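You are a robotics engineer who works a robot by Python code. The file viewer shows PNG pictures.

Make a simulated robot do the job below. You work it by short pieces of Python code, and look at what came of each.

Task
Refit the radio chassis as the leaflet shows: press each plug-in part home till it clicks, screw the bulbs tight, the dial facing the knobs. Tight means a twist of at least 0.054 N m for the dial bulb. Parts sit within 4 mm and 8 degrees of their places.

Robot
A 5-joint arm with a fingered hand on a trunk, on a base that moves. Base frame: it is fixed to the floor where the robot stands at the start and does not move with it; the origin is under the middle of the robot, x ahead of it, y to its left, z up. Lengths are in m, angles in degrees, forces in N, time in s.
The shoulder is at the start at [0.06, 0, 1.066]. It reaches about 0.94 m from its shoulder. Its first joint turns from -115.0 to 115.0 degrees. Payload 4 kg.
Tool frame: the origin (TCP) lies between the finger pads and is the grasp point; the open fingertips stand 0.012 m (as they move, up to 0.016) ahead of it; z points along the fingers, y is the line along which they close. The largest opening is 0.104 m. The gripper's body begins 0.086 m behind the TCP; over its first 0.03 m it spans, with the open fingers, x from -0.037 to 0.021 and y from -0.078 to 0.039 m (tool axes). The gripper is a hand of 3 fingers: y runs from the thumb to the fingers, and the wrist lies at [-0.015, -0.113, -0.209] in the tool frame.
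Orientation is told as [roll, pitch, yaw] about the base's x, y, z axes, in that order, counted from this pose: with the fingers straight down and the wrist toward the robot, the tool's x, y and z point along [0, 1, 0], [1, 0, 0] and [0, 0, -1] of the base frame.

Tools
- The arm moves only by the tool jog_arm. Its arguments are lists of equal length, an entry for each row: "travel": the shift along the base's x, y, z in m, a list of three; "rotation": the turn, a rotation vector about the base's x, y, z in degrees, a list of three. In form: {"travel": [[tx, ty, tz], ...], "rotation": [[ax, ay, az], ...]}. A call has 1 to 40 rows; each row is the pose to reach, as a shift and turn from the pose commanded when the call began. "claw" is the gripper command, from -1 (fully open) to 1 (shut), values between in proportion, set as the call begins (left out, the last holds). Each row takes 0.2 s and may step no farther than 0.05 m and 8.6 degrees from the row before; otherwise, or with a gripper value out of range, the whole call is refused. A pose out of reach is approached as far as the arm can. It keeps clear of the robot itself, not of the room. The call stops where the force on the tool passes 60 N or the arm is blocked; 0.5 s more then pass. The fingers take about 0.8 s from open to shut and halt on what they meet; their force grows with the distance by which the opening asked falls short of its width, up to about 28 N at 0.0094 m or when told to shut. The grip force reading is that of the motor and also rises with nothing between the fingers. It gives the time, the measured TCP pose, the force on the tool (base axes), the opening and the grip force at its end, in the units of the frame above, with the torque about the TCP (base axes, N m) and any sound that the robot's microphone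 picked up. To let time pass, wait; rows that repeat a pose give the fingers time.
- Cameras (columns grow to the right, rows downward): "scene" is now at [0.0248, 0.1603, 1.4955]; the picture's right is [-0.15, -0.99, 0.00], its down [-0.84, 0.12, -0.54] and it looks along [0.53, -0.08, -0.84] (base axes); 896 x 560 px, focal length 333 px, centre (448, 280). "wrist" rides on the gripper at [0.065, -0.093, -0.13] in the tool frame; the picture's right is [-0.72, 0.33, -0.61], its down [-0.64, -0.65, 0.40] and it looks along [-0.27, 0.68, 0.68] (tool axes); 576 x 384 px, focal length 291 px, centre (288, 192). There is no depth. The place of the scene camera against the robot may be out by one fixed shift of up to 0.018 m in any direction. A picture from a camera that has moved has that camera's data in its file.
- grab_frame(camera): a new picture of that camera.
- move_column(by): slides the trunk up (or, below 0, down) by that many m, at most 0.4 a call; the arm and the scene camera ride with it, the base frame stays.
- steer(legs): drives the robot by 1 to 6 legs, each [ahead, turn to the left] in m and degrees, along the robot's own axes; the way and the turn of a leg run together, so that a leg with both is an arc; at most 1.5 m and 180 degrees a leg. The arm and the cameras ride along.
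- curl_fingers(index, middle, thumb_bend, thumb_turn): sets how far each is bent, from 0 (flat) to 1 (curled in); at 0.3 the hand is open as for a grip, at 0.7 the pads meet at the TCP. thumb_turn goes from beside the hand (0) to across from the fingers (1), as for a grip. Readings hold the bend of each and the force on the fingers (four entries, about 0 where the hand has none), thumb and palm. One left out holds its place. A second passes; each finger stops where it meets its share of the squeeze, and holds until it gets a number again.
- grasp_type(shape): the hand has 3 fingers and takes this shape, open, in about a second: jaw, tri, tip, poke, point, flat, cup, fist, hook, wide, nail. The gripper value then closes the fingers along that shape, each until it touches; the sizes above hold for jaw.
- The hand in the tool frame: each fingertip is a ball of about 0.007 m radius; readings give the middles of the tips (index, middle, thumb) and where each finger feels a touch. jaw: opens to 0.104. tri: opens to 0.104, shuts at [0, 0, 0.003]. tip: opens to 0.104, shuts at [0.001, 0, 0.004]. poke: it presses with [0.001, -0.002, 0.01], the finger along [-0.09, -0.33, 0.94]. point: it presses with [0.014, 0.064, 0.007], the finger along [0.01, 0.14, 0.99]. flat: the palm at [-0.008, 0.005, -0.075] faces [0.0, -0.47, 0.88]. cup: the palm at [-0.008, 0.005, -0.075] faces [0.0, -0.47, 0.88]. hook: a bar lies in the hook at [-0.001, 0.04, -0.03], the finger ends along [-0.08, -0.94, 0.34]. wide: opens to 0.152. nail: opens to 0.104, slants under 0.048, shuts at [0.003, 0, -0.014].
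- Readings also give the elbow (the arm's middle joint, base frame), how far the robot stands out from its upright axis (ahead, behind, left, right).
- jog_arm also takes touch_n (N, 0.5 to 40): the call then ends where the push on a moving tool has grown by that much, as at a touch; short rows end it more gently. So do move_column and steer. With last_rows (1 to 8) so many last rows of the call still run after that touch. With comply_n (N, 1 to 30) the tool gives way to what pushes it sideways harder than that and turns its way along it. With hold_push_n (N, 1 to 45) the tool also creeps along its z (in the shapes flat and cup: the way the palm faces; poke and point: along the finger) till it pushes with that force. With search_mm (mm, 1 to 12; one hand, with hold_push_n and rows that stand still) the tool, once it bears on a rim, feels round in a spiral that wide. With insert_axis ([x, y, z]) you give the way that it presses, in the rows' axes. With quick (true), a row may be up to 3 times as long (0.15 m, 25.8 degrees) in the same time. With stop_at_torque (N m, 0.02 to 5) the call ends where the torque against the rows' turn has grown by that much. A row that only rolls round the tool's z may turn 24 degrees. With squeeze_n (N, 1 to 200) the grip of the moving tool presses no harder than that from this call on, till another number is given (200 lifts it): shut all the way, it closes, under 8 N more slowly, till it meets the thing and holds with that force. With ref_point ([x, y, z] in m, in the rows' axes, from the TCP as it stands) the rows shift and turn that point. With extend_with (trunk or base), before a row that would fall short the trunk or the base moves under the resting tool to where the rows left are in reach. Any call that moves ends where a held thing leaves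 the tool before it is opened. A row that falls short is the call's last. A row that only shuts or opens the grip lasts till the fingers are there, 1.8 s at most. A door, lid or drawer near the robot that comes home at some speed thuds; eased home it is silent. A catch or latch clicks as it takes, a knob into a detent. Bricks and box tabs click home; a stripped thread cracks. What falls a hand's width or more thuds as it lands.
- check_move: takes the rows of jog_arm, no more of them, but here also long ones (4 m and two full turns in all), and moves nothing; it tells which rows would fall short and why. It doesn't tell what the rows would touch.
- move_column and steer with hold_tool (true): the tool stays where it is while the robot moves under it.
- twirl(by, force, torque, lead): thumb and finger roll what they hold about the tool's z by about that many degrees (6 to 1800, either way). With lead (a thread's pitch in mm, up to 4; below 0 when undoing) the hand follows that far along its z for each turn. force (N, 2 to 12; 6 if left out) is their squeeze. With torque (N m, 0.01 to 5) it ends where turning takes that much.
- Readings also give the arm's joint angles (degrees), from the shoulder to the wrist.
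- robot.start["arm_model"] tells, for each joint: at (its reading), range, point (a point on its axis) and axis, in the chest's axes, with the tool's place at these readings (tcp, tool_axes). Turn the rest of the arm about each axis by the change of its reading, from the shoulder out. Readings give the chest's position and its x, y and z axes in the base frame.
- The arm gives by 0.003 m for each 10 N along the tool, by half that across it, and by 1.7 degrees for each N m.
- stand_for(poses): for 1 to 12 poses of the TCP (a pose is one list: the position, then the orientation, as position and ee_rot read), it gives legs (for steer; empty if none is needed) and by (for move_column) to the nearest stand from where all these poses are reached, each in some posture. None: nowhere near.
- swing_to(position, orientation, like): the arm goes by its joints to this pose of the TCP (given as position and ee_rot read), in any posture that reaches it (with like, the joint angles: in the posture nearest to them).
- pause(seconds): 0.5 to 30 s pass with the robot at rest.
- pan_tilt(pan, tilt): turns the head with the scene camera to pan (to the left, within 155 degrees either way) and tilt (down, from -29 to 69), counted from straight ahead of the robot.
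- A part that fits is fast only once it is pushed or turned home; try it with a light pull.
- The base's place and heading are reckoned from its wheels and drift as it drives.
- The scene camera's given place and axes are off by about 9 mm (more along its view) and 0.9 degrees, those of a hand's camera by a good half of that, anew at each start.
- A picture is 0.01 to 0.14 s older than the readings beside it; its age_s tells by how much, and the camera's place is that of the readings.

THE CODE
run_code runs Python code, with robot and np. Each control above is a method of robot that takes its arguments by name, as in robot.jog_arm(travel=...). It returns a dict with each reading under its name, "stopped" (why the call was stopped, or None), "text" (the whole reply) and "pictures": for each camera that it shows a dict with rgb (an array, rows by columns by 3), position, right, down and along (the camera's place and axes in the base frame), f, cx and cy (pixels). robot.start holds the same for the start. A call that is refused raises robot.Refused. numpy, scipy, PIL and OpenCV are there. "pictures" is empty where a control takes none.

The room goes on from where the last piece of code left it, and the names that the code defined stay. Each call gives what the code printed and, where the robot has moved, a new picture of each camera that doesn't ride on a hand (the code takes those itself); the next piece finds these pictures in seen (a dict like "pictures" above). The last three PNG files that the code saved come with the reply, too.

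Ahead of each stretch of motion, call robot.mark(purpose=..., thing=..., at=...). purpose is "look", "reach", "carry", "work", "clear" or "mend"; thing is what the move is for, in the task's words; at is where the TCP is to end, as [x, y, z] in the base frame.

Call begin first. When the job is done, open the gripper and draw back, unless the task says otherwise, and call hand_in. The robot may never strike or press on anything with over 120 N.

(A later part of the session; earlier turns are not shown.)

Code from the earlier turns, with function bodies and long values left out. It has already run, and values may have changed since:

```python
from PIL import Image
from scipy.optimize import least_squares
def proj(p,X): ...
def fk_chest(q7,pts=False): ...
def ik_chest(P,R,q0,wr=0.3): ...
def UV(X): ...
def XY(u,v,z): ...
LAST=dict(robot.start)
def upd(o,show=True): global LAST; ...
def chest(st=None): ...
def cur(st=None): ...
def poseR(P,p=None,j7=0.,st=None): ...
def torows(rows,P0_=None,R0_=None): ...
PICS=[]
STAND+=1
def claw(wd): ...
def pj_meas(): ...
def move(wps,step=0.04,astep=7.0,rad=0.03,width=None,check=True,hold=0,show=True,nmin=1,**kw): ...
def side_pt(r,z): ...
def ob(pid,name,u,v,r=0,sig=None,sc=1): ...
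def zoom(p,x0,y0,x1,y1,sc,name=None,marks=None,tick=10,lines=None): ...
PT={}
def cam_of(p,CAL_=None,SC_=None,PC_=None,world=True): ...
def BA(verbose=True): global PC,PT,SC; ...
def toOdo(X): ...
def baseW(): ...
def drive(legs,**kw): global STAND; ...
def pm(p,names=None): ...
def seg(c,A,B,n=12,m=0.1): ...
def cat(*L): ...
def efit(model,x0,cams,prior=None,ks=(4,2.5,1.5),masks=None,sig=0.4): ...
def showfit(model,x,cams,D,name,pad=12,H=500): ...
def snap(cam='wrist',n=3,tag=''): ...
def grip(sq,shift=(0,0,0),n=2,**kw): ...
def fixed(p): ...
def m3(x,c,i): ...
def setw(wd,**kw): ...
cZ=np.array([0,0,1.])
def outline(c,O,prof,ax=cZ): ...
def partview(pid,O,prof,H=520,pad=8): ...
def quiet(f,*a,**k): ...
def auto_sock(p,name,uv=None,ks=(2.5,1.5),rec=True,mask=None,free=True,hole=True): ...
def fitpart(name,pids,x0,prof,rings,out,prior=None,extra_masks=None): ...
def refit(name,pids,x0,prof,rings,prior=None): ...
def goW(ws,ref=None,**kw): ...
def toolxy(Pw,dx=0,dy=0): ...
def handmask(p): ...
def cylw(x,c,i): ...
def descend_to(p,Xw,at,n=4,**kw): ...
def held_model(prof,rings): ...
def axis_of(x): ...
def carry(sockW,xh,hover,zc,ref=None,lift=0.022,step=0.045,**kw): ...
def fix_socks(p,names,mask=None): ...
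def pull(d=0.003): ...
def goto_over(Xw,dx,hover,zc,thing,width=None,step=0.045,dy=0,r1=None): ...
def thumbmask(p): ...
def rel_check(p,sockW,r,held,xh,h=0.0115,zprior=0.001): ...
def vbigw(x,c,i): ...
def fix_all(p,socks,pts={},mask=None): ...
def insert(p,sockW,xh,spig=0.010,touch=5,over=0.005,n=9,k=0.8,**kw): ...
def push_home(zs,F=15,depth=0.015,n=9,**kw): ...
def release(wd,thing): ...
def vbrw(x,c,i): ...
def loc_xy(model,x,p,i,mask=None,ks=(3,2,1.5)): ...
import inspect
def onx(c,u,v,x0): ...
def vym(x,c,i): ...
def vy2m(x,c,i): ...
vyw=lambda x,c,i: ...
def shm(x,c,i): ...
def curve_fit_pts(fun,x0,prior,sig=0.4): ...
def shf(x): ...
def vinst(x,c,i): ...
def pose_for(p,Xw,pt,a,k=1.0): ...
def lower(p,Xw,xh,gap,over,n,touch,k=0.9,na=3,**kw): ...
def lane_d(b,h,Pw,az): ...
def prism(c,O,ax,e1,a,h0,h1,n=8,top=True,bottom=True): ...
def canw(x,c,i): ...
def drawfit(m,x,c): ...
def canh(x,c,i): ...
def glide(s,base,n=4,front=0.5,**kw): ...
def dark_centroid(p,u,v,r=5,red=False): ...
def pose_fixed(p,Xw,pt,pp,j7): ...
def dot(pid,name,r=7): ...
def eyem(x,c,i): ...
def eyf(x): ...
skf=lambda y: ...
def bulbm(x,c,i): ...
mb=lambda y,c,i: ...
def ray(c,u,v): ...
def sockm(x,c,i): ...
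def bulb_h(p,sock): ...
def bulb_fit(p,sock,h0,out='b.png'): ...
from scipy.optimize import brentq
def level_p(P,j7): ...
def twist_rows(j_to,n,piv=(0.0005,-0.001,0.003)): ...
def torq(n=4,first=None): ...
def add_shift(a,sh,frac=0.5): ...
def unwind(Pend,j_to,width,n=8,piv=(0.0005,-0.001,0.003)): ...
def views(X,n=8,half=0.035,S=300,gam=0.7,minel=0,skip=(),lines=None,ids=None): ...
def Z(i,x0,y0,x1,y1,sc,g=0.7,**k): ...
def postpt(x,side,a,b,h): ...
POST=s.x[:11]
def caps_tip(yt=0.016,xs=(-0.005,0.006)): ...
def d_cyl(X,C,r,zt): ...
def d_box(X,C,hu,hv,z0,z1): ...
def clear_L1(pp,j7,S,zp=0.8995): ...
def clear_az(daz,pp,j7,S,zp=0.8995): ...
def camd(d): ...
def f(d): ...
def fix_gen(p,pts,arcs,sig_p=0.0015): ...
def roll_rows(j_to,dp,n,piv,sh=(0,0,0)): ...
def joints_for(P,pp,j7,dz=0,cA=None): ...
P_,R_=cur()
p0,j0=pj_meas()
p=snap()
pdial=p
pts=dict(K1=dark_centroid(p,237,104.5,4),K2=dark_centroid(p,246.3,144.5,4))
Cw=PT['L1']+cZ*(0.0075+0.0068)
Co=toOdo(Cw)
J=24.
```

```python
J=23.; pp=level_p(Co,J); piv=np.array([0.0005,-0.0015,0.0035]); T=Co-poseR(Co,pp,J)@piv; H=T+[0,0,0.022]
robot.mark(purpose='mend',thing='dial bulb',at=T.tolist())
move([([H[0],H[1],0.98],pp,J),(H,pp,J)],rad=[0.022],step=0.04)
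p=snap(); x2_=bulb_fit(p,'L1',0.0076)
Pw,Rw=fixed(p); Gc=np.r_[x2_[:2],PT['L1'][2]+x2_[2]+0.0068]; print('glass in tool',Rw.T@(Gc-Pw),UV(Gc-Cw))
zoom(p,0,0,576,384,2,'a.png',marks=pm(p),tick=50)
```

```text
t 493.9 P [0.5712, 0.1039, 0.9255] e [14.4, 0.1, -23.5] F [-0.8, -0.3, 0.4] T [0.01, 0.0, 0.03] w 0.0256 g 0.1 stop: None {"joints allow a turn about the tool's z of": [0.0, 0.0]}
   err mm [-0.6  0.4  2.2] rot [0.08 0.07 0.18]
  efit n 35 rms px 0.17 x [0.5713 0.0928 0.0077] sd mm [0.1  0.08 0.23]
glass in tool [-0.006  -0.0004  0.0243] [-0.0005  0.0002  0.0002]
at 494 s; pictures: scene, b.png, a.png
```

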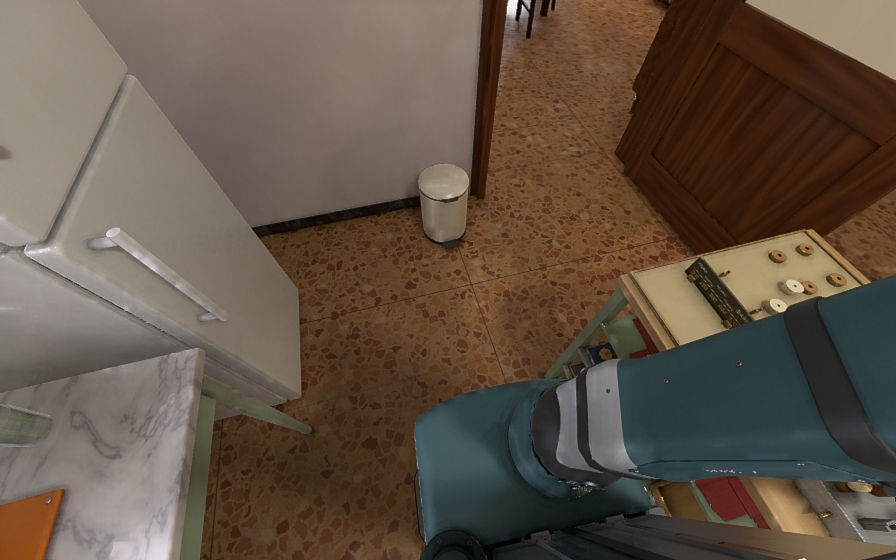

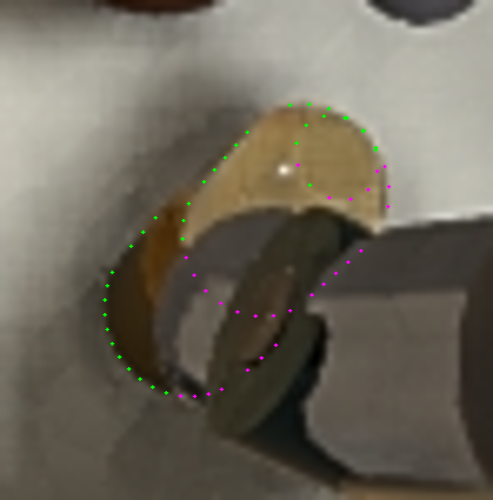

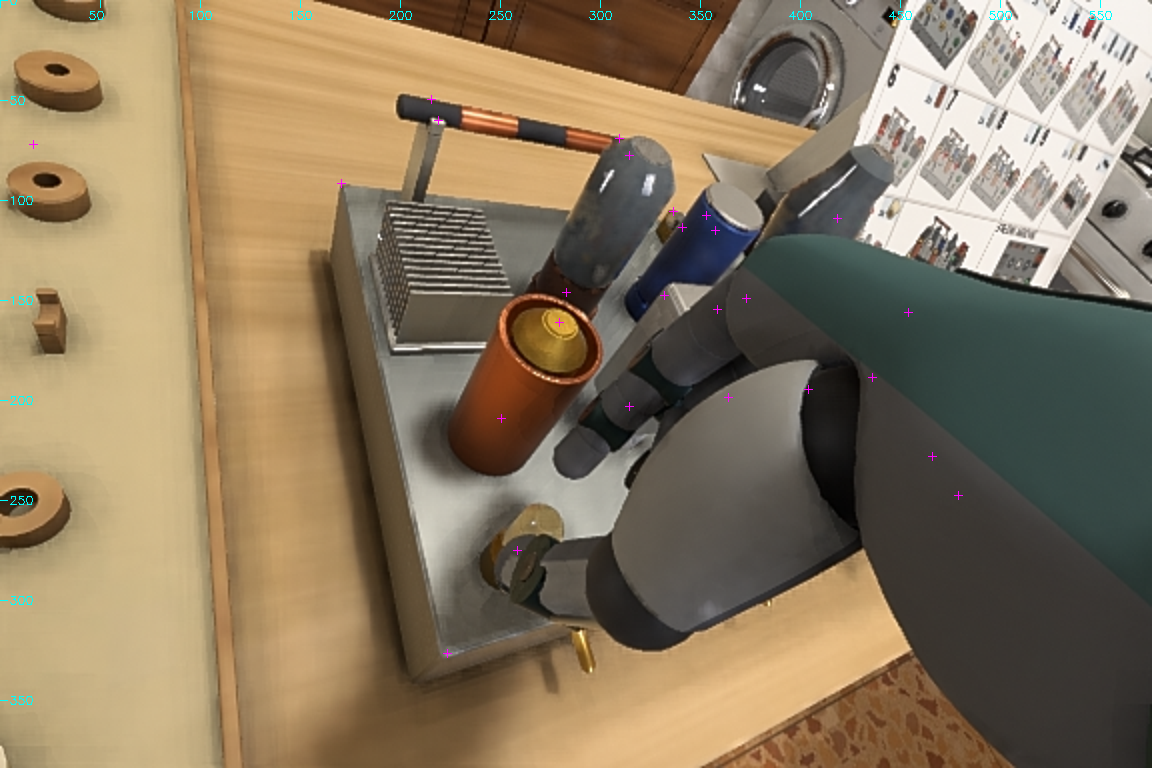

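```python
descend_to(p,Gc,(0.0016,-0.0023,0.0035),n=4,touch_n=4)
p=snap(); x2_=bulb_fit(p,'L1',0.0076)
Pw,Rw=fixed(p); Gc=np.r_[x2_[:2],PT['L1'][2]+x2_[2]+0.0068]; g=Rw.T@(Gc-Pw); print('glass in tool',g)
P_,R_=cur(); e=g-np.array([0.0016,-0.0023,0.0035])
if np.linalg.norm(e)>0.0012: o=grip(19,shift=R_@e,n=6)
else: o=grip(19,n=1)
if o['grip_force']<8: o=grip(19,n=1)
print(o.get('mean force'),o['grip_force'])
```

```text
go mm [ -0.3  -2.9 -22.1]
t 495.1 P [0.5729, 0.1008, 0.9023] e [14.2, 0.2, -24.1] F [1.0, -0.5, 0.2] T [0.03, -0.03, 0.0] w 0.0256 g 0.0 stop: None {"joints allow a turn about the tool's z of": [0.0, 0.0]}
  efit n 40 rms px 0.22 x [0.5725 0.0908 0.008 ] sd mm [0.13 0.09 0.24]
glass in tool [ 0.0019 -0.0028  0.004 ]
t 496.8 P [0.5714, 0.1005, 0.9013] e [14.2, 0.1, -24.1] F [-0.4, 1.7, 0.4] T [-0.02, -0.03, -0.05] w 0.0099 g 18.9 stop: None {'mean force': [-0.2, -0.09, -0.02], 'touch': [[0.0015, 0.0047, 0.0043], None, [0.0013, -0.0098, 0.0031]], "joints allow a turn about the tool's z of": [0.0, 0.0]}
   fingers [16.4, 0.0, 0.0, 0.0, 18.0, 0.1] [[0.0022, 0.0092, 0.0037], [-0.01, -0.0042, -0.054], [-0.0005, -0.0151, 0.0036]] {'touch': [[0.0015, 0.0047, 0.0043], None, [0.0013, -0.0098, 0.0031]]}
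[-0.2, -0.09, -0.02] 18.9
at 497 s; pictures: scene, b.png
```

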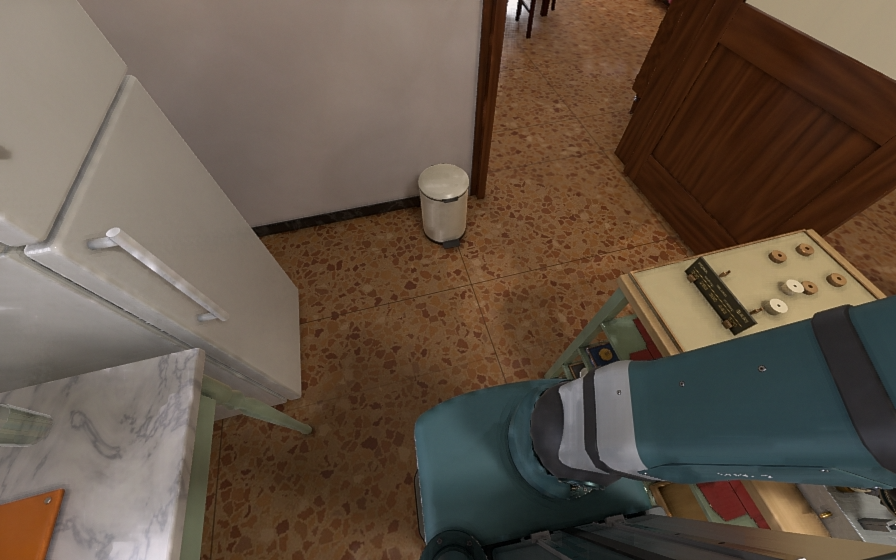

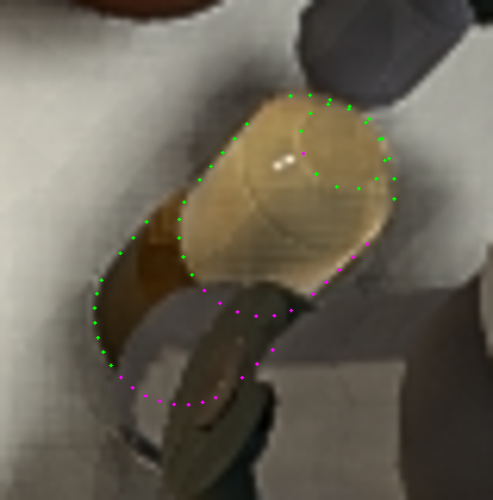

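```python
robot.mark(purpose='work',thing='dial bulb',at=cur()[0].tolist())
P_,R_=cur()
a=add_shift(twist_rows(45,8,piv=(0.001,-0.0028,0.0036)),R_@np.array([0.001,0,0]),1.0); ck=robot.check_move(**a)['text']; print(ck[:100])
if ck.startswith('every'):
    o=upd(robot.jog_arm(**a,stop_at_torque=0.125)); print(o['fingertips'],o['finger forces'],o.get('heard'))
    torq(4,o['wrist_torque']); print(LAST.get('touch'),cur()[1].T@np.array(LAST['mean force']))
    p=snap(); q=dict(p); q['rgb']=(255*(p['rgb']/255.)**0.6).astype(np.uint8); zoom(q,180,120,400,320,5,'a.png',tick=10)
```

```text
j7 23.0 -> 45.0, yaw change -17.4, tilt 31.0
every row is in reach
fingertips at the last pose, as now bent (base frame): [[0.581, 0.098, 0.9], [
t 499.1 P [0.5722, 0.101, 0.9032] e [31.0, 0.0, -41.2] F [1.5, -1.9, -0.1] T [-0.03, 0.01, 0.08] w 0.0097 g 19.3 stop: None {'touch': [[0.001, 0.0065, 0.0042], None, [-0.0017, -0.0097, 0.0016]], "joints allow a turn about the tool's z of": [0.0, 0.0]}
[[0.0011, 0.0104, 0.004], [-0.0086, -0.0027, -0.0596], [-0.0016, -0.0126, 0.0022]] [18.8, 0.0, 0.0, 0.1, 18.1, 0.0] None
  Tz [0.08, 0.04, 0.08, 0.02, 0.05] mean [-0.04   0.032  0.054] F [-1.93, -1.9, 0.32] [[0.0026, 0.0098, 0.0041], [-0.0086, -0.0027, -0.0596], [0.0006, -0.0148, 0.001]] [16.4, 0.0, 0.1, 0.1, 17.0, 0.0]
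[[0.0035, 0.0062, 0.004], None, [-0.0001, -0.0088, 0.0017]] [-2.1563 -0.2012 -1.6575]
at 501 s; pictures: scene, a.png
```

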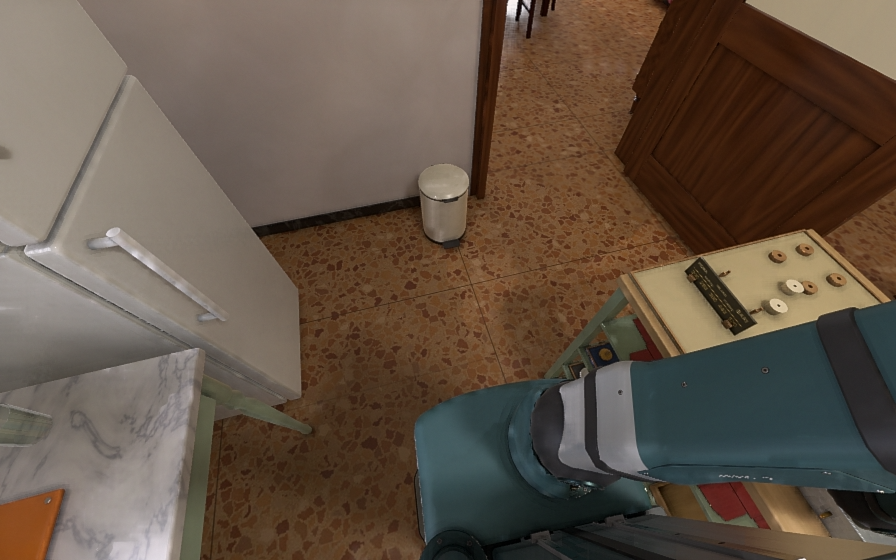

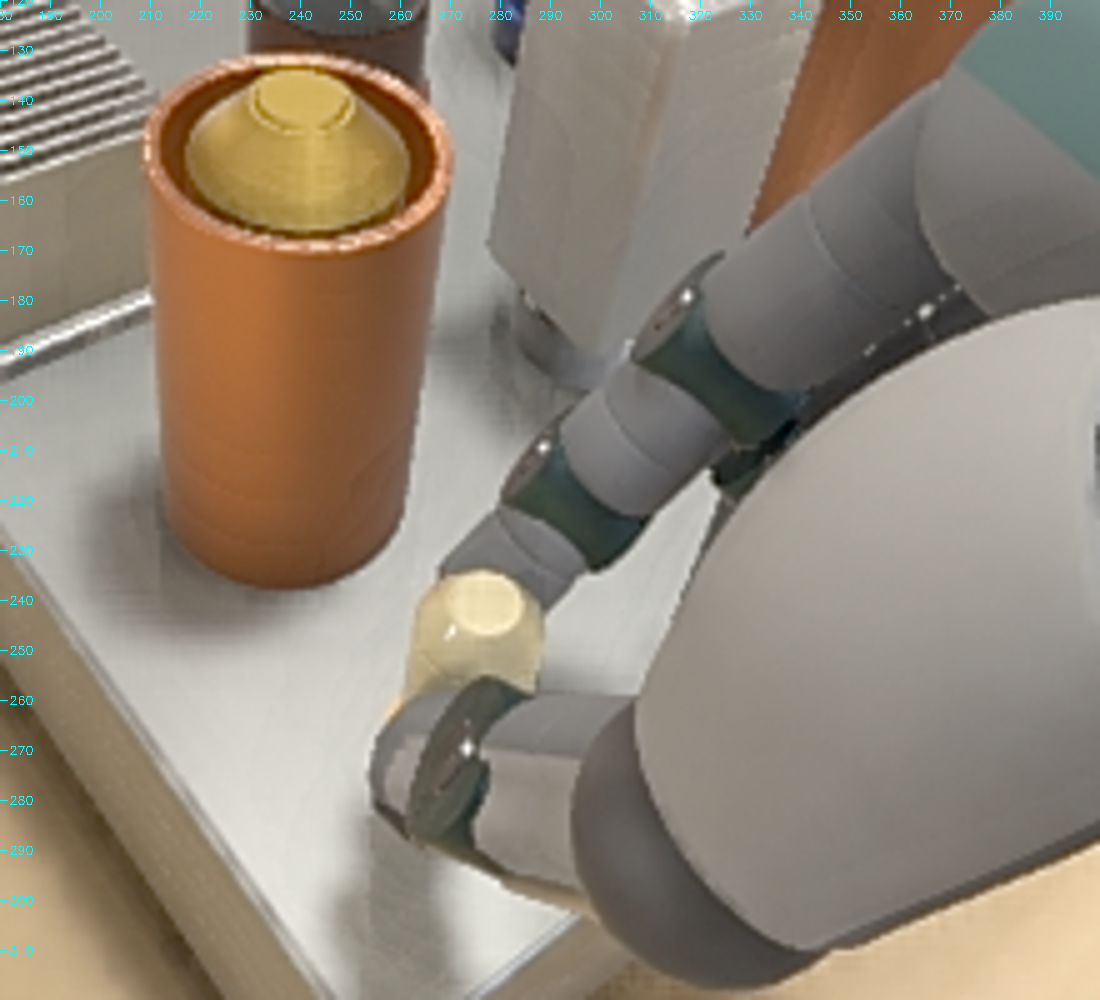

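```python
piv=np.array([0.001,-0.0028,0.0036]); Ps=np.array([0.5714,0.1005,0.9015]); C1=Ps+poseR(Ps,level_p(Ps,23),23)@piv
P_,R_=cur(); p0,j0=pj_meas(); R0_=poseR(P_,p0,j0); C0=P_+R0_@piv; rows=[(P_,R0_)]
for i,j in enumerate(np.linspace(j0,21.5,5)[1:]):
    C=C0+(C1-C0)*(i+1)/4; P=P_.copy()
    for _ in range(3): R=poseR(P,level_p(P,j),j); P=C-R@piv
    rows.append((P,R))
o=upd(robot.jog_arm(**torows(rows,P_,R0_),claw=claw(0.023)))
p=snap(); x2_=bulb_fit(p,'L1',0.0076)
Pw,Rw=fixed(p); Gc=np.r_[x2_[:2],PT['L1'][2]+x2_[2]+0.0068]; g=Rw.T@(Gc-Pw); print('glass in tool',g)
P_,R_=cur(); e=g-np.array([0.0016,-0.0023,0.0035])
if np.linalg.norm(e)>0.0014: o=grip(20,shift=R_@e,n=6)
else: o=grip(20,n=1)
if o['grip_force']<8: o=grip(20,n=1)
print(o.get('mean force'),o['grip_force'])
```

```text
t 503.3 P [0.574, 0.1006, 0.9028] e [13.6, -0.4, -23.0] F [-0.4, 0.0, -0.8] T [0.0, -0.01, -0.04] w 0.024 g 0.2 stop: None {"joints allow a turn about the tool's z of": [0.0, 0.0]}
  efit n 40 rms px 0.22 x [0.5725 0.0923 0.0081] sd mm [0.11 0.07 0.2 ]
glass in tool [ 0.0031 -0.0036  0.0044]
t 505.0 P [0.5729, 0.1015, 0.9013] e [13.7, -0.2, -23.2] F [1.4, -1.4, -0.4] T [0.02, -0.02, 0.0] w 0.0086 g 19.5 stop: None {'mean force': [1.13, -0.59, 0.05], 'touch': [[0.001, 0.0045, 0.0039], None, [0.0002, -0.0107, 0.0036]], "joints allow a turn about the tool's z of": [0.0, 0.0]}
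   fingers [19.0, 0.0, 0.0, 0.0, 17.9, 0.0] [[0.0008, 0.0084, 0.0049], [-0.0088, -0.0028, -0.0551], [0.0004, -0.0159, 0.0026]] {'touch': [[0.001, 0.0045, 0.0039], None, [0.0002, -0.0107, 0.0036]]}
[1.13, -0.59, 0.05] 19.5
at 505 s; pictures: scene, b.png
```

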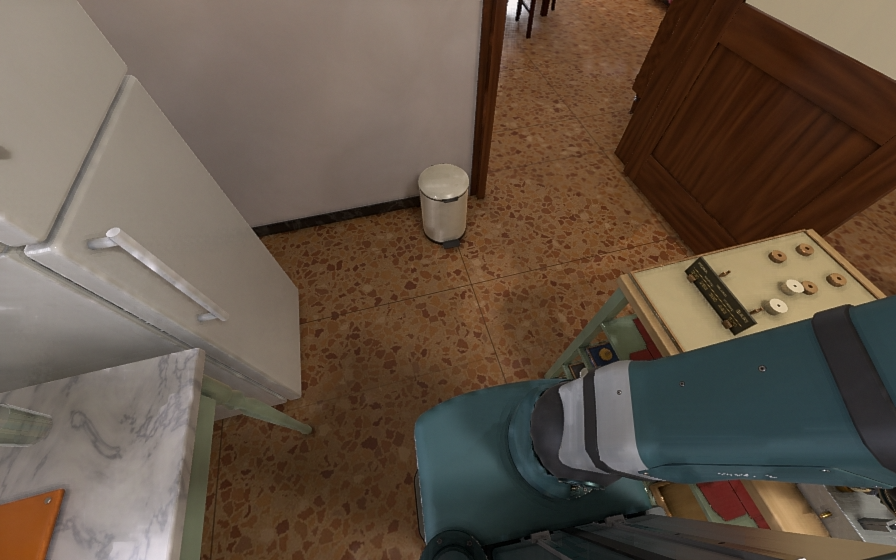

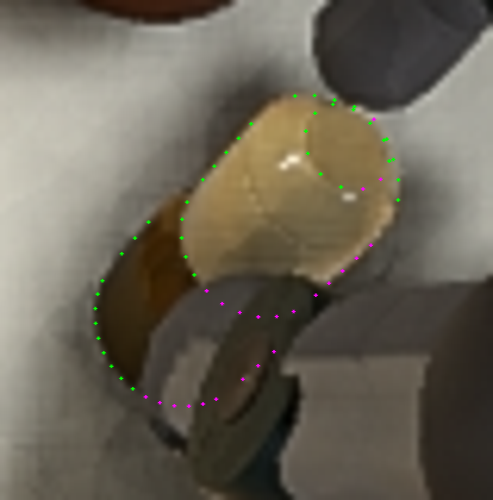

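```python
P_,R_=cur()
a=add_shift(twist_rows(48,9,piv=(0.0007,-0.0035,0.0037)),R_@np.array([0.0008,0,0.0006]),1.0); ck=robot.check_move(**a)['text']; print(ck[:100])
if ck.startswith('every'):
    o=upd(robot.jog_arm(**a,stop_at_torque=0.13)); print(o['fingertips'],o['finger forces'],o.get('heard'))
    torq(4,o['wrist_torque']); print(LAST.get('touch'),cur()[1].T@np.array(LAST['mean force']))
    p=snap(); q=dict(p); q['rgb']=(255*(p['rgb']/255.)**0.6).astype(np.uint8); zoom(q,180,120,400,320,5,'a.png',tick=10)
```

```text
j7 22.1 -> 48.0, yaw change -20.3, tilt 33.9
every row is in reach
fingertips at the last pose, as now bent (base frame): [[0.58, 0.097, 0.899], 
t 508.0 P [0.5699, 0.1014, 0.9008] e [33.7, 0.0, -43.2] F [-0.2, 0.5, 2.8] T [-0.06, 0.04, 0.12] w 0.0078 g 20.0 stop: None {'touch': [[0.0013, 0.0068, 0.004], None, [-0.001, -0.0087, 0.0028]], "joints allow a turn about the tool's z of": [0.0, 0.0]}
[[0.0006, 0.0102, 0.0035], [-0.0089, -0.0029, -0.0589], [-0.0027, -0.0124, 0.0024]] [20.6, 0.1, 0.0, 0.0, 20.9, 0.1] None
  Tz [0.12, 0.06, 0.09, 0.13, 0.07] mean [-0.06   0.022  0.094] F [0.57, 0.1, -0.1] [[0.0006, 0.0102, 0.0035], [-0.0089, -0.0029, -0.0589], [-0.0012, -0.0143, 0.0019]] [19.9, 0.0, 0.0, 0.0, 19.1, 0.0]
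[[0.0016, 0.0063, 0.0041], None, [-0.0014, -0.0093, 0.0025]] [0.3294 0.3469 0.3406]
at 510 s; pictures: scene, a.png
```

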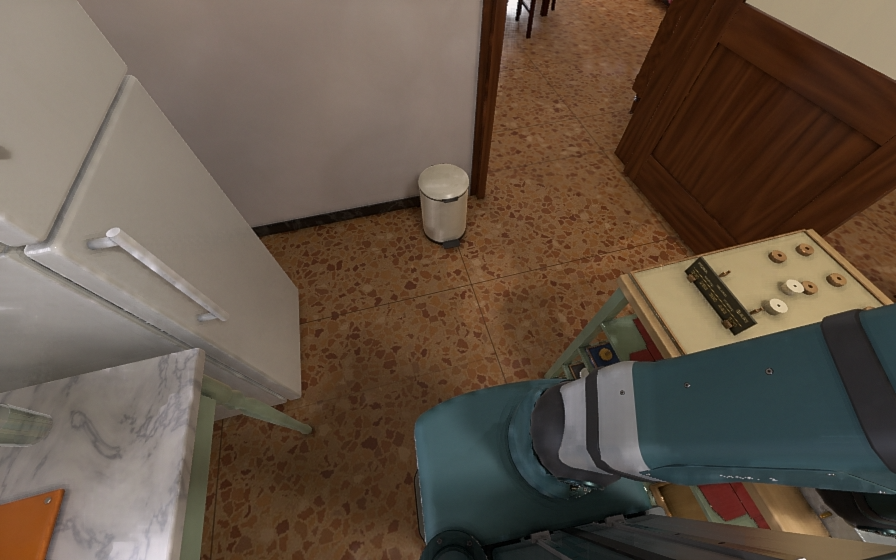

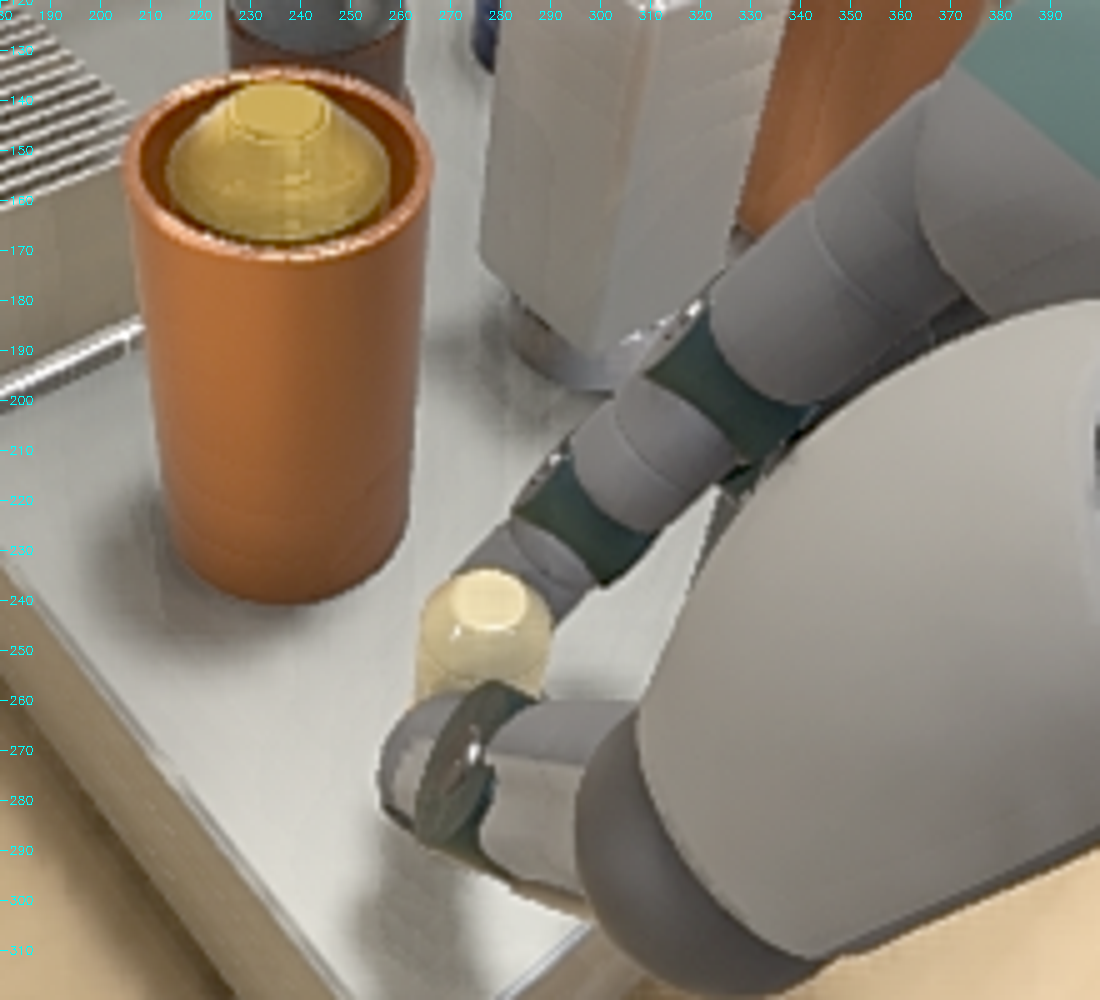

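```python
print(pdial['id'])
a=Z(pdial['id'],70,135,130,205,8,tick=10); b=Z(pdial['id'],205,190,275,245,8,tick=10)
H_=max(a.shape[0],b.shape[0]); pad=lambda i:np.pad(i,((0,H_-i.shape[0]),(0,0),(0,0)))
Image.fromarray(np.hstack([pad(a),pad(b)])).save('a.png')
for i,q in enumerate(PICS) if not isinstance(PICS,dict) else PICS.items():
    if q['rgb'].shape[1]==576 and i>=85:
        u=proj(cam_of(q),PT['dialR']); d=(PT['dialR']-cam_of(q)['position'])@cam_of(q)['along']
        if d>0 and 0<u[0]<576 and 0<u[1]<384: print(i,u.round(),round(d,3),end='; ')
a=Z(128,80,215,170,300,6,tick=10); b=Z(113,0,95,90,180,6,tick=10)
Image.fromarray(np.hstack([a,b])).save('b.png')
```

```text
138
90 [219. 182.] 0.2; 91 [242. 165.] 0.177; 95 [158. 249.] 0.23; 101 [ 63. 182.] 0.212; 113 [ 69. 113.] 0.144; 115 [87. 34.] 0.111; 116 [85. 34.] 0.109; 128 [154. 234.] 0.146; 129 [155. 191.] 0.128; 130 [158. 197.] 0.126; 138 [259. 206.] 0.293;
at 510 s; pictures: a.png, b.png
```

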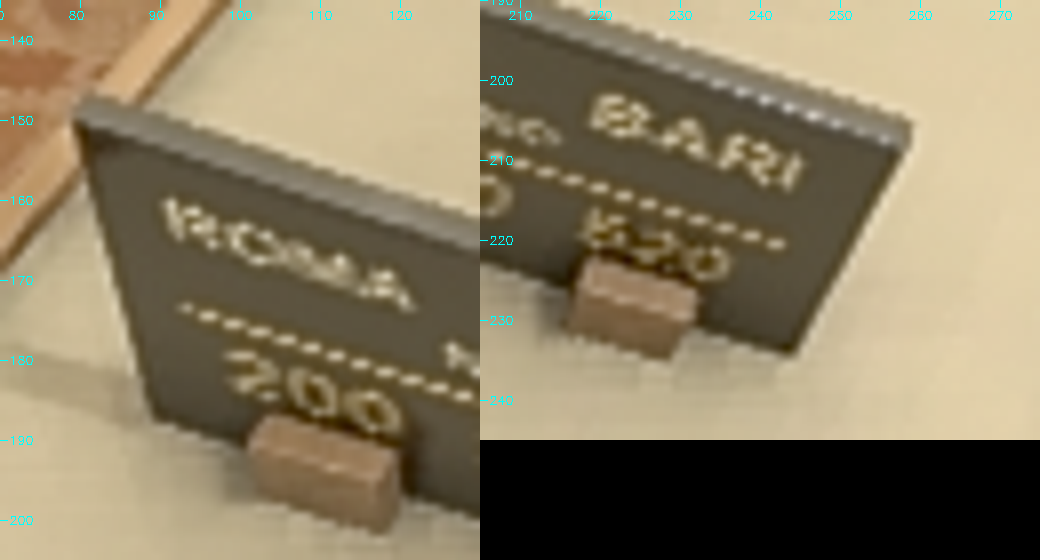

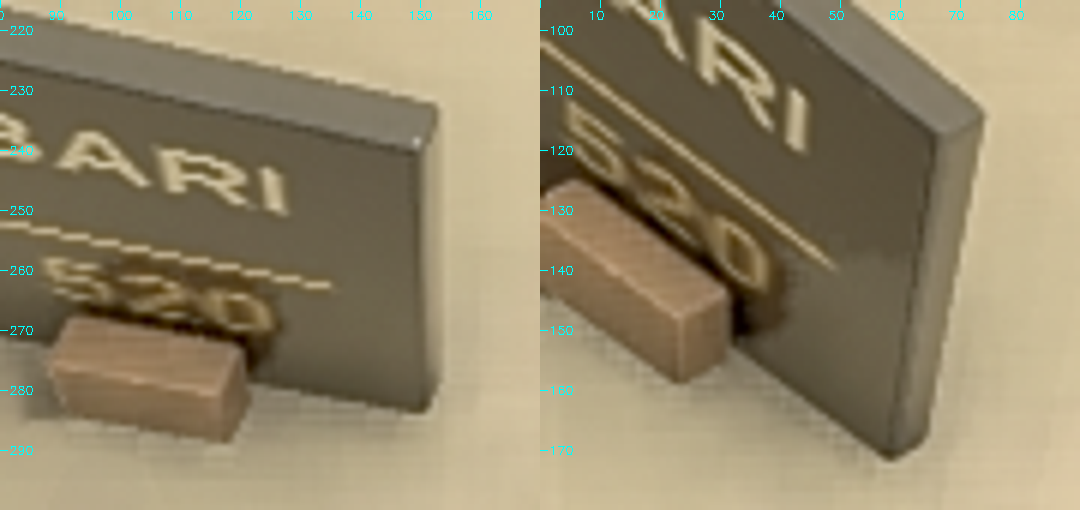

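```python
def dialpt(x,e,f_,h):
    # x: u,v,z0,yaw,lean,L,T,H ; e=+1 left, f_=+1 back, h=0/1
    n=XY(np.cos(x[3]),np.sin(x[3]),0); t=XY(-np.sin(x[3]),np.cos(x[3]),0); up=np.array([0,0,1.])*np.cos(x[4])+n*np.sin(x[4]); nn=np.cross(t,up)
    return XY(x[0],x[1],x[2])+t*e*x[5]/2+nn*f_*x[6]/2+up*h*x[7]
DK={138:[(1,-1,1,79,150),(1,1,1,81,146),(1,-1,0,89,187),(-1,1,1,259.3,205.3),(-1,-1,1,257.8,208.7),(-1,-1,0,244.5,234.5)],
128:[(-1,1,1,153,232.3),(-1,-1,1,150.3,240.3),(-1,-1,0,150.3,283.8)],113:[(-1,1,1,74.3,113.8),(-1,-1,1,66,118.5),(-1,-1,0,58.3,172),(-1,1,0,64.8,168)]}
ids=list(DK)
def f(x):
    r=[]
    for k,i in enumerate(ids):
        c=dict(cam_of(PICS[i])); d=x[8+3*k:11+3*k]; c['position']=c['position']+d; r+=list(d/0.0008)
        for e,f_,h,u,v in DK[i]: r+=list((proj(c,dialpt(x,e,f_,h))-[u,v])/0.4)
    return np.r_[r,(x[2]-0.8268)/0.0007,x[4]/0.03]
s=least_squares(f,np.r_[0.631,0.233,0.827,-0.01,0,0.168,0.005,0.06,np.zeros(9)],x_scale=0.001); DIAL=s.x[:8]; print(DIAL.round(4),np.degrees(DIAL[3:5]),np.sqrt(np.mean(s.fun**2)),(s.x[8:]*1000).round(1))
SLOT=(postpt(POST,'L','bi','i','0')+postpt(POST,'R','fi','i','0'))/2; print(UV(SLOT),UV(PT['W1']),UV(PT['Y2']))
```

```text
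[ 0.6325  0.2332  0.827  -0.0184 -0.0062  0.1695  0.0047  0.0589] [-1.0541 -0.3527] 0.6551843173859657 [-0.6  0.3 -0.1  0.9 -0.8 -0.  -0.3  0.5 -0.1]
[ 0.5578 -0.2459  0.8702] [ 0.6177 -0.1875  0.882 ] [ 0.616  -0.2493  0.8821]
at 510 s; pictures: none, as the robot has not moved
```

```python
P_,R_=cur(); robot.mark(purpose='clear',thing='dial bulb',at=(P_+[0,0,0.06]).tolist())
setw(0.024)
Dtop=XY(DIAL[0],DIAL[1],DIAL[2]+DIAL[7]); Xg=Dtop-[0,0,0.005]
robot.mark(purpose='reach',thing='dial',at=toOdo(Xg).tolist())
P_,R_=cur(); p0,j0=pj_meas(); S0=side_pt(0.49,0.975)
o=move([([P_[0],P_[1],0.975],p0,j0),S0],rad=[0.02],step=0.04)
b,h=baseW(); print(b,h)
def fwd(b,h,legs):
    b=np.array(b[:2],float)
    for d,t in legs:
        tr=np.radians(t); ch=d if abs(t)<1e-6 else d*np.sin(tr/2)/(tr/2); m=np.radians(h+t/2); b=b+ch*np.array([np.cos(m),np.sin(m)]); h+=t
    return b,h
t1=92.6-h; d=brentq(lambda d: lane_d(*fwd(b,h,[[0.03,t1],[d,-3.8]]),Dtop+XY(0,0.0025,0),np.degrees(DIAL[3])),0,0.4); print(d,fwd(b,h,[[0.03,t1],[d,-3.8]]))
drive([[0.03,float(t1)],[float(d),-3.8]])
o=upd(robot.grasp_type(shape='jaw'))
p=snap(); zoom(p,0,0,576,384,2,'a.png',marks=pm(p),tick=50)
```

```text
t 511.4 P [0.5697, 0.1011, 0.9007] e [33.6, -0.1, -43.2] F [0.7, -0.1, 0.5] T [0.0, 0.02, 0.03] w 0.0242 g 0.1 stop: None {'mean force': [0.08, 0.26, -0.09], "joints allow a turn about the tool's z of": [0.0, 0.0]}
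t 514.4 P [0.5834, 0.2535, 0.9752] e [0.0, -0.2, 14.0] F [0.5, -1.1, 0.7] T [0.04, 0.02, 0.02] w 0.0237 g 0.0 stop: None {"joints allow a turn about the tool's z of": [0.0, 0.0]}
   err mm [ 3.1 -1.3  0.2] rot [ 0.04 -0.19 -0.16]
[0.1339 0.0024 1.0571] 83.6049686291692
0.13760663828406305 (array([0.1332, 0.1699]), np.float64(88.8))
t 516.6 P [0.5029, 0.449, 0.9757] e [0.0, -0.3, 19.0] F [-0.3, 0.7, -0.4] T [-0.01, 0.01, -0.01] w 0.0237 g 0.1 stop: None 
   base [0.1333 0.1697 1.056 ] 88.53527228920291
t 517.5 P [0.5029, 0.4487, 0.9757] e [0.0, -0.3, 19.0] F [-1.3, -0.8, -0.2] T [0.05, 0.01, 0.02] w 0.0937 g 0.0 stop: None
at 518 s; pictures: scene, a.png
```

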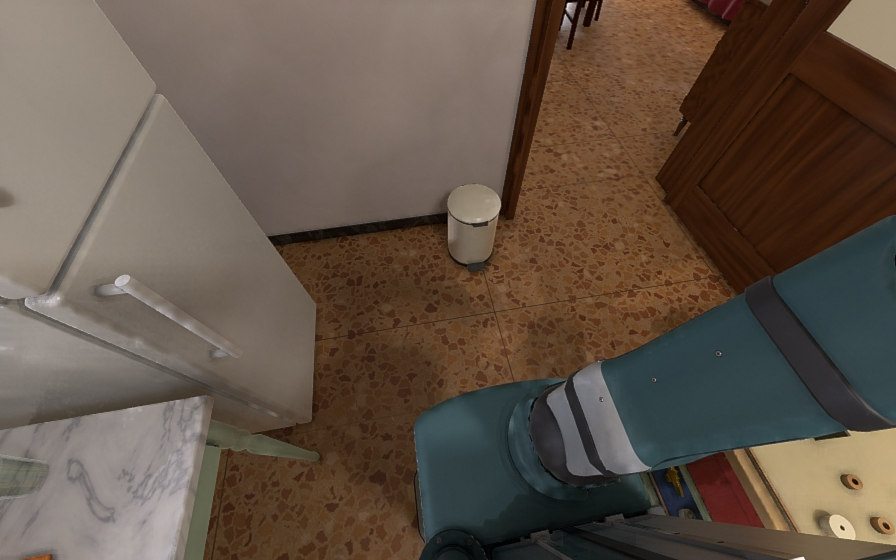

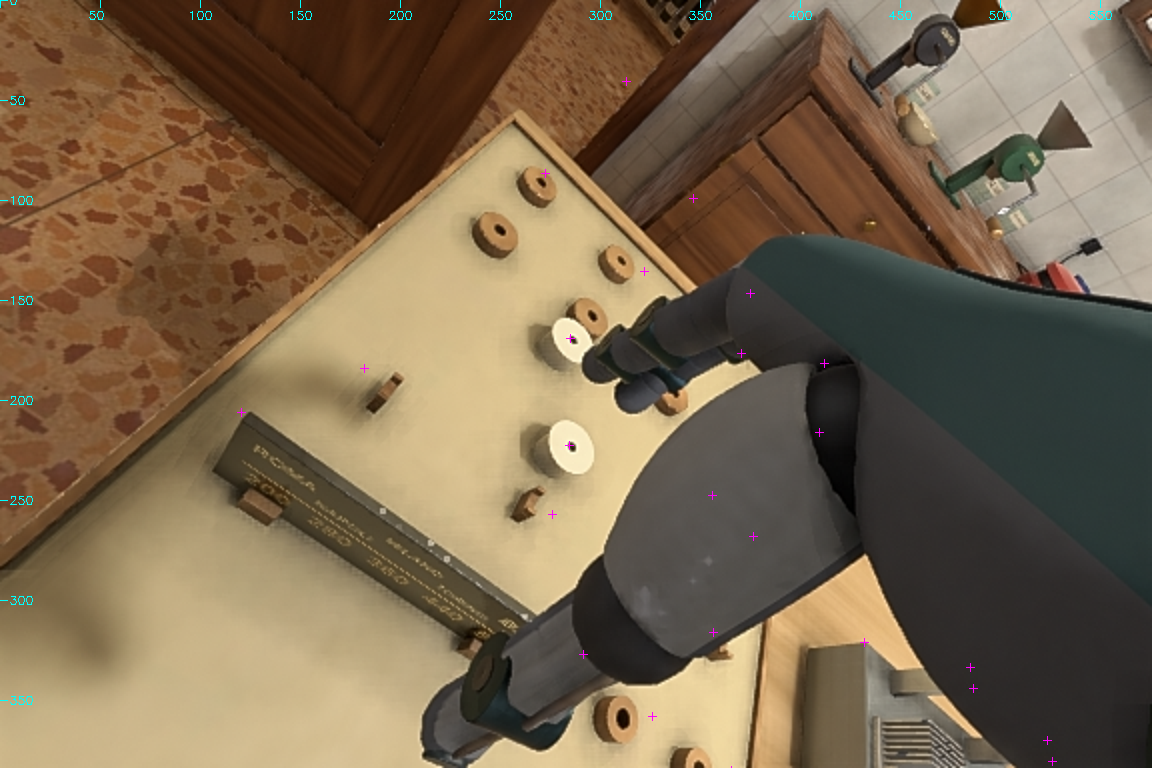

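```python
pts=dict(K1=dark_centroid(p,287,170.3,4),K2=dark_centroid(p,286,223.5,4),cBL=(433.3,321.3)); print(pts)
for n,uv in pts.items(): ob(p['id'],n,*uv,sig=0.5 if n!='cBL' else 0.9)
BA(False); print(baseW())
def plate(c,O,n,up,L=0.1692,T=0.0047,H=0.0589,s0=0.0,s1=1.0):
    """O: middle of the top edge; edges seen from the front left"""
    n=n-up*(n@up); n/=np.linalg.norm(n); t=np.cross(up,n); P=lambda e,f_,h: O+t*e*L/2+n*f_*T/2-up*H*(1-h); e1=1-2*s1
    return cat(seg(c,P(1,1,1),P(e1,1,1),22,0.03),seg(c,P(1,-1,0),P(e1,-1,0),22,0.03),seg(c,P(1,-1,0),P(1,-1,1),8,0.1),seg(c,P(1,-1,1),P(1,1,1),2,0.3))
def dialw(x,c,i): 
    n=XY(np.cos(x[2]),np.sin(x[2]),0); return plate(c,XY(x[0],x[1],DIAL[2]+DIAL[7]),n,np.array([0,0,1.])+n*x[3])
c=cam_of(p); xd,D=efit(dialw,[DIAL[0],DIAL[1],DIAL[3],0],[c],[0.003,0.003,0.02,0.01],masks=[handmask(p)],ks=(4,2.5,1.5,1)); showfit(dialw,xd,[c],D,'b.png'); print(np.degrees(xd[2:]))
Xg=XY(xd[0],xd[1],DIAL[2]+DIAL[7]-0.005); T=toOdo(toolxy(Xg,-0.001,-0.001))
move([T+[0,0,0.026]],step=0.03,width=0.024)
p=snap(); c=cam_of(p)
xd2,D=efit(dialw,xd,[c],[0.003,0.003,0.02,0.01],masks=[handmask(p)],ks=(4,2.5,1.5,1)); showfit(dialw,xd2,[c],D,'c.png'); print(np.degrees(xd2[2:]))
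print('tool azimuth',np.degrees(np.arctan2(*UV(fixed(p)[1][:,1])[[1,0]])))
zoom(p,0,0,576,384,2,'a.png',marks=pm(p),tick=50)
```

```text
{'K1': array([286.6979, 170.1169]), 'K2': array([286.0397, 223.4833]), 'cBL': (433.3, 321.3)}
(array([0.1329, 0.171 , 1.056 ]), np.float64(88.57002063424287))
  efit n 48 rms px 0.21 x [ 0.6321  0.2324 -0.0154 -0.0024] sd mm [0.08 0.1  1.45 1.99]
[-0.884 -0.135]
t 519.3 P [0.5099, 0.4537, 0.907] e [0.3, -0.3, 19.2] F [0.2, 0.5, 0.2] T [0.01, 0.02, -0.01] w 0.0252 g 0.1 stop: None {"joints allow a turn about the tool's z of": [0.0, 0.0]}
   err mm [-1.1  1.5  0.1] rot [ 0.37 -0.18  0.09]
  efit n 39 rms px 0.19 x [ 0.6304  0.2328 -0.0155 -0.001 ] sd mm [0.11 0.08 1.69 2.22]
[-0.8879 -0.0575]
tool azimuth -1.450847030403784
at 519 s; pictures: scene, b.png, c.png, a.png
```

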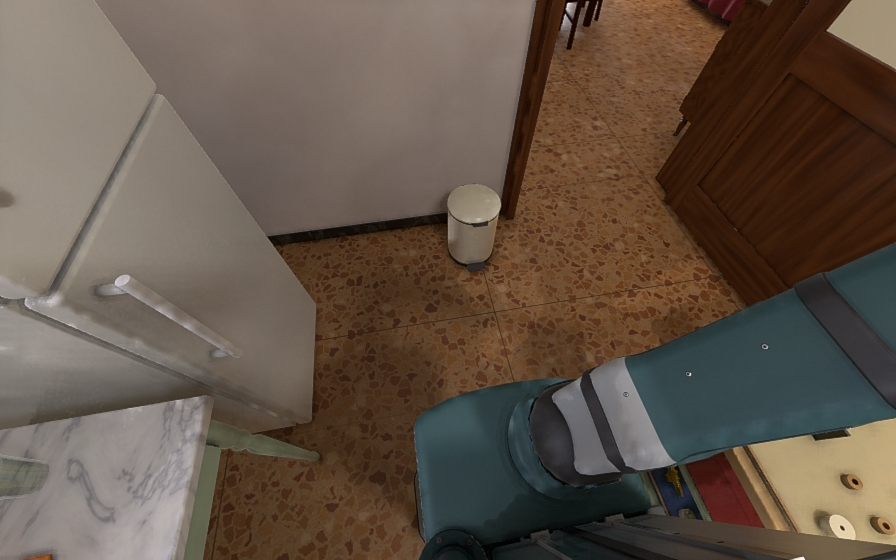

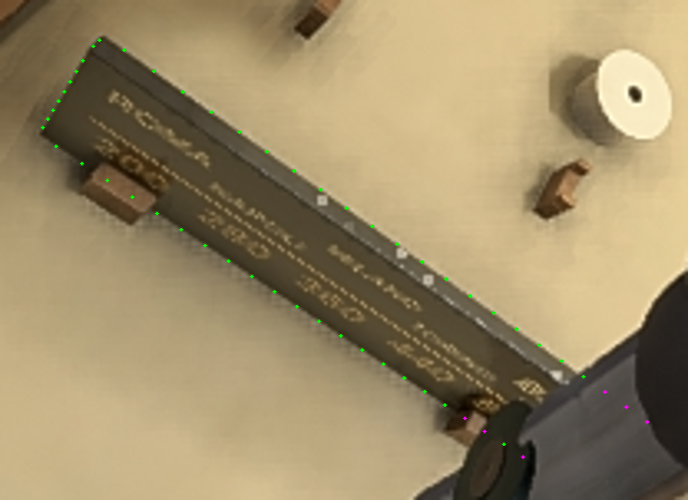

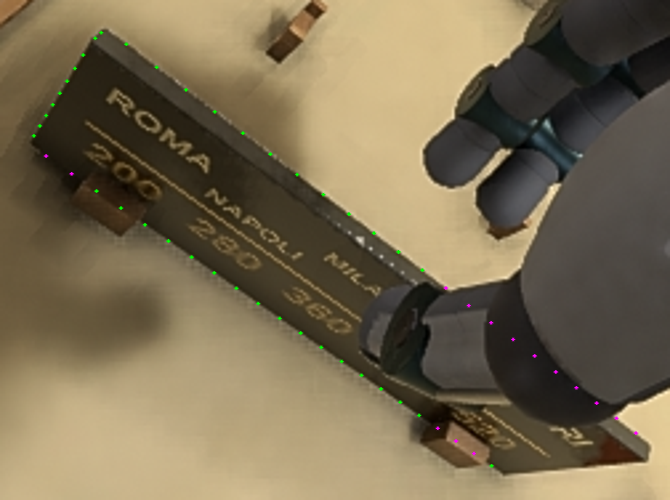

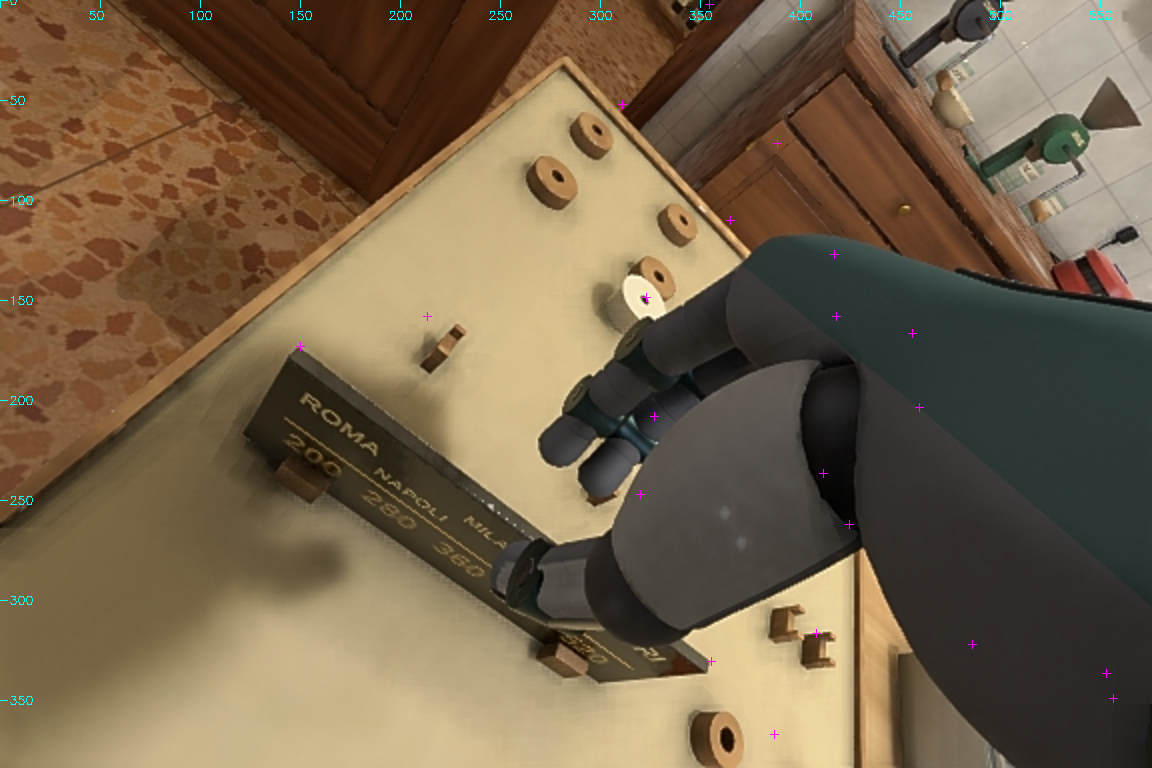

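```python
from PIL import Image
Image.fromarray(p['rgb']).resize((1152,768),Image.LANCZOS).save('/tmp/last.png')
```

```text
at 519 s; pictures: last.png
```

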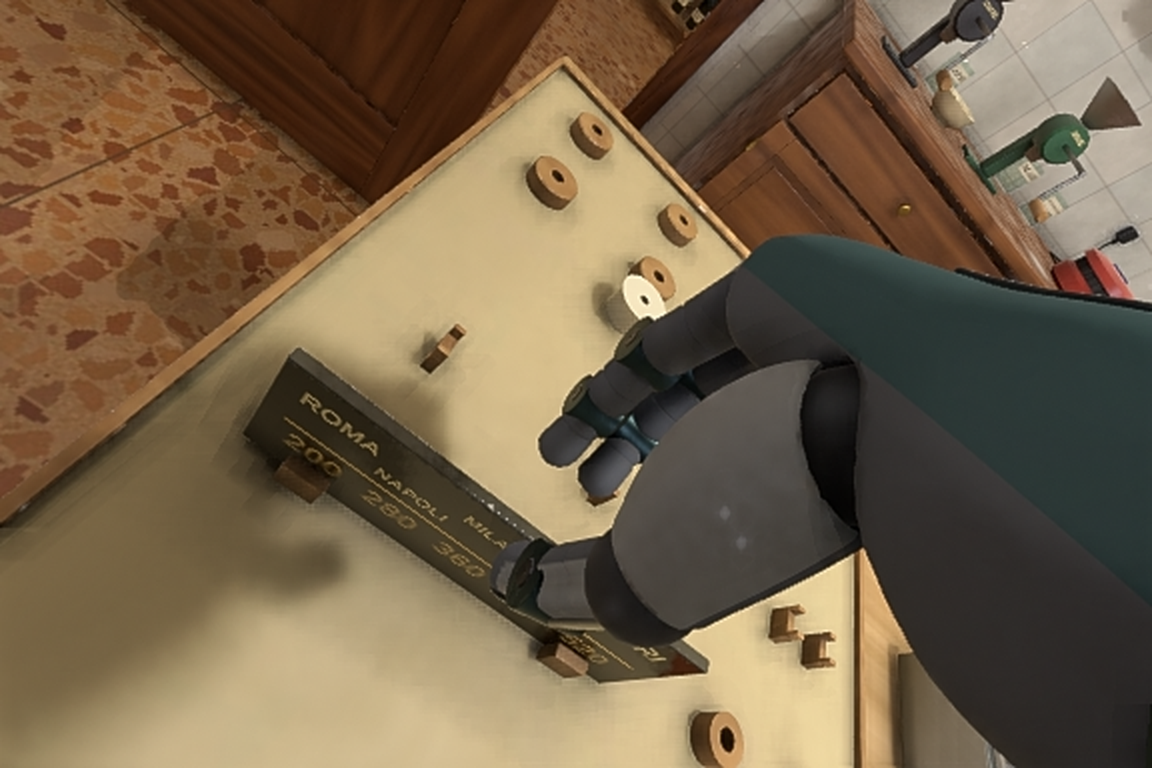

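```python
print(UV(fixed(p)[0]), LAST['fingertips'], LAST['width'], p['id'], STAND)
```

```text
[0.632  0.2341 0.9068] [[0.0057, 0.0187, 0.0043], [-0.0116, 0.0218, 0.0042], [0.0003, -0.0218, 0.0025]] 0.0252 145 17
at 519 s; pictures: none, as the robot has not moved
```

```python
o=descend_to(p,XY(xd2[0],xd2[1],DIAL[2]+DIAL[7]-0.008),(-0.001,-0.001,0.0035),touch_n=6)
o=grip(14,n=1)
p=snap(); Image.fromarray(p['rgb']).resize((1152,768),Image.LANCZOS).save('/tmp/a.png')
```

```text
go mm [ -0.5  -0.3 -25.4]
t 520.7 P [0.5088, 0.4537, 0.8829] e [0.3, -0.2, 19.2] F [-0.3, 0.2, 0.0] T [0.03, 0.01, 0.0] w 0.024 g 0.0 stop: None {"joints allow a turn about the tool's z of": [0.0, 0.0]}
t 522.2 P [0.5088, 0.4537, 0.8829] e [0.3, -0.3, 19.2] F [0.0, 0.4, 0.3] T [-0.01, -0.01, 0.01] w 0.0 g 14.1 stop: None {'mean force': [0.02, 0.05, 0.25], 'touch': [[0.006, 0.0028, 0.0045], [-0.0107, 0.003, 0.0037], [0.0011, -0.0017, 0.0021]], "joints allow a turn about the tool's z of": [0.0, 0.0]}
   fingers [7.2, 5.9, 0.0, 0.0, 12.9, 0.0] [[0.0054, 0.0071, 0.0036], [-0.0109, 0.0076, 0.0047], [-0.0002, -0.0067, 0.0031]] {'touch': [[0.006, 0.0028, 0.0045], [-0.0107, 0.003, 0.0037], [0.0011, -0.0017, 0.0021]]}
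at 522 s; pictures: scene, a.png
```

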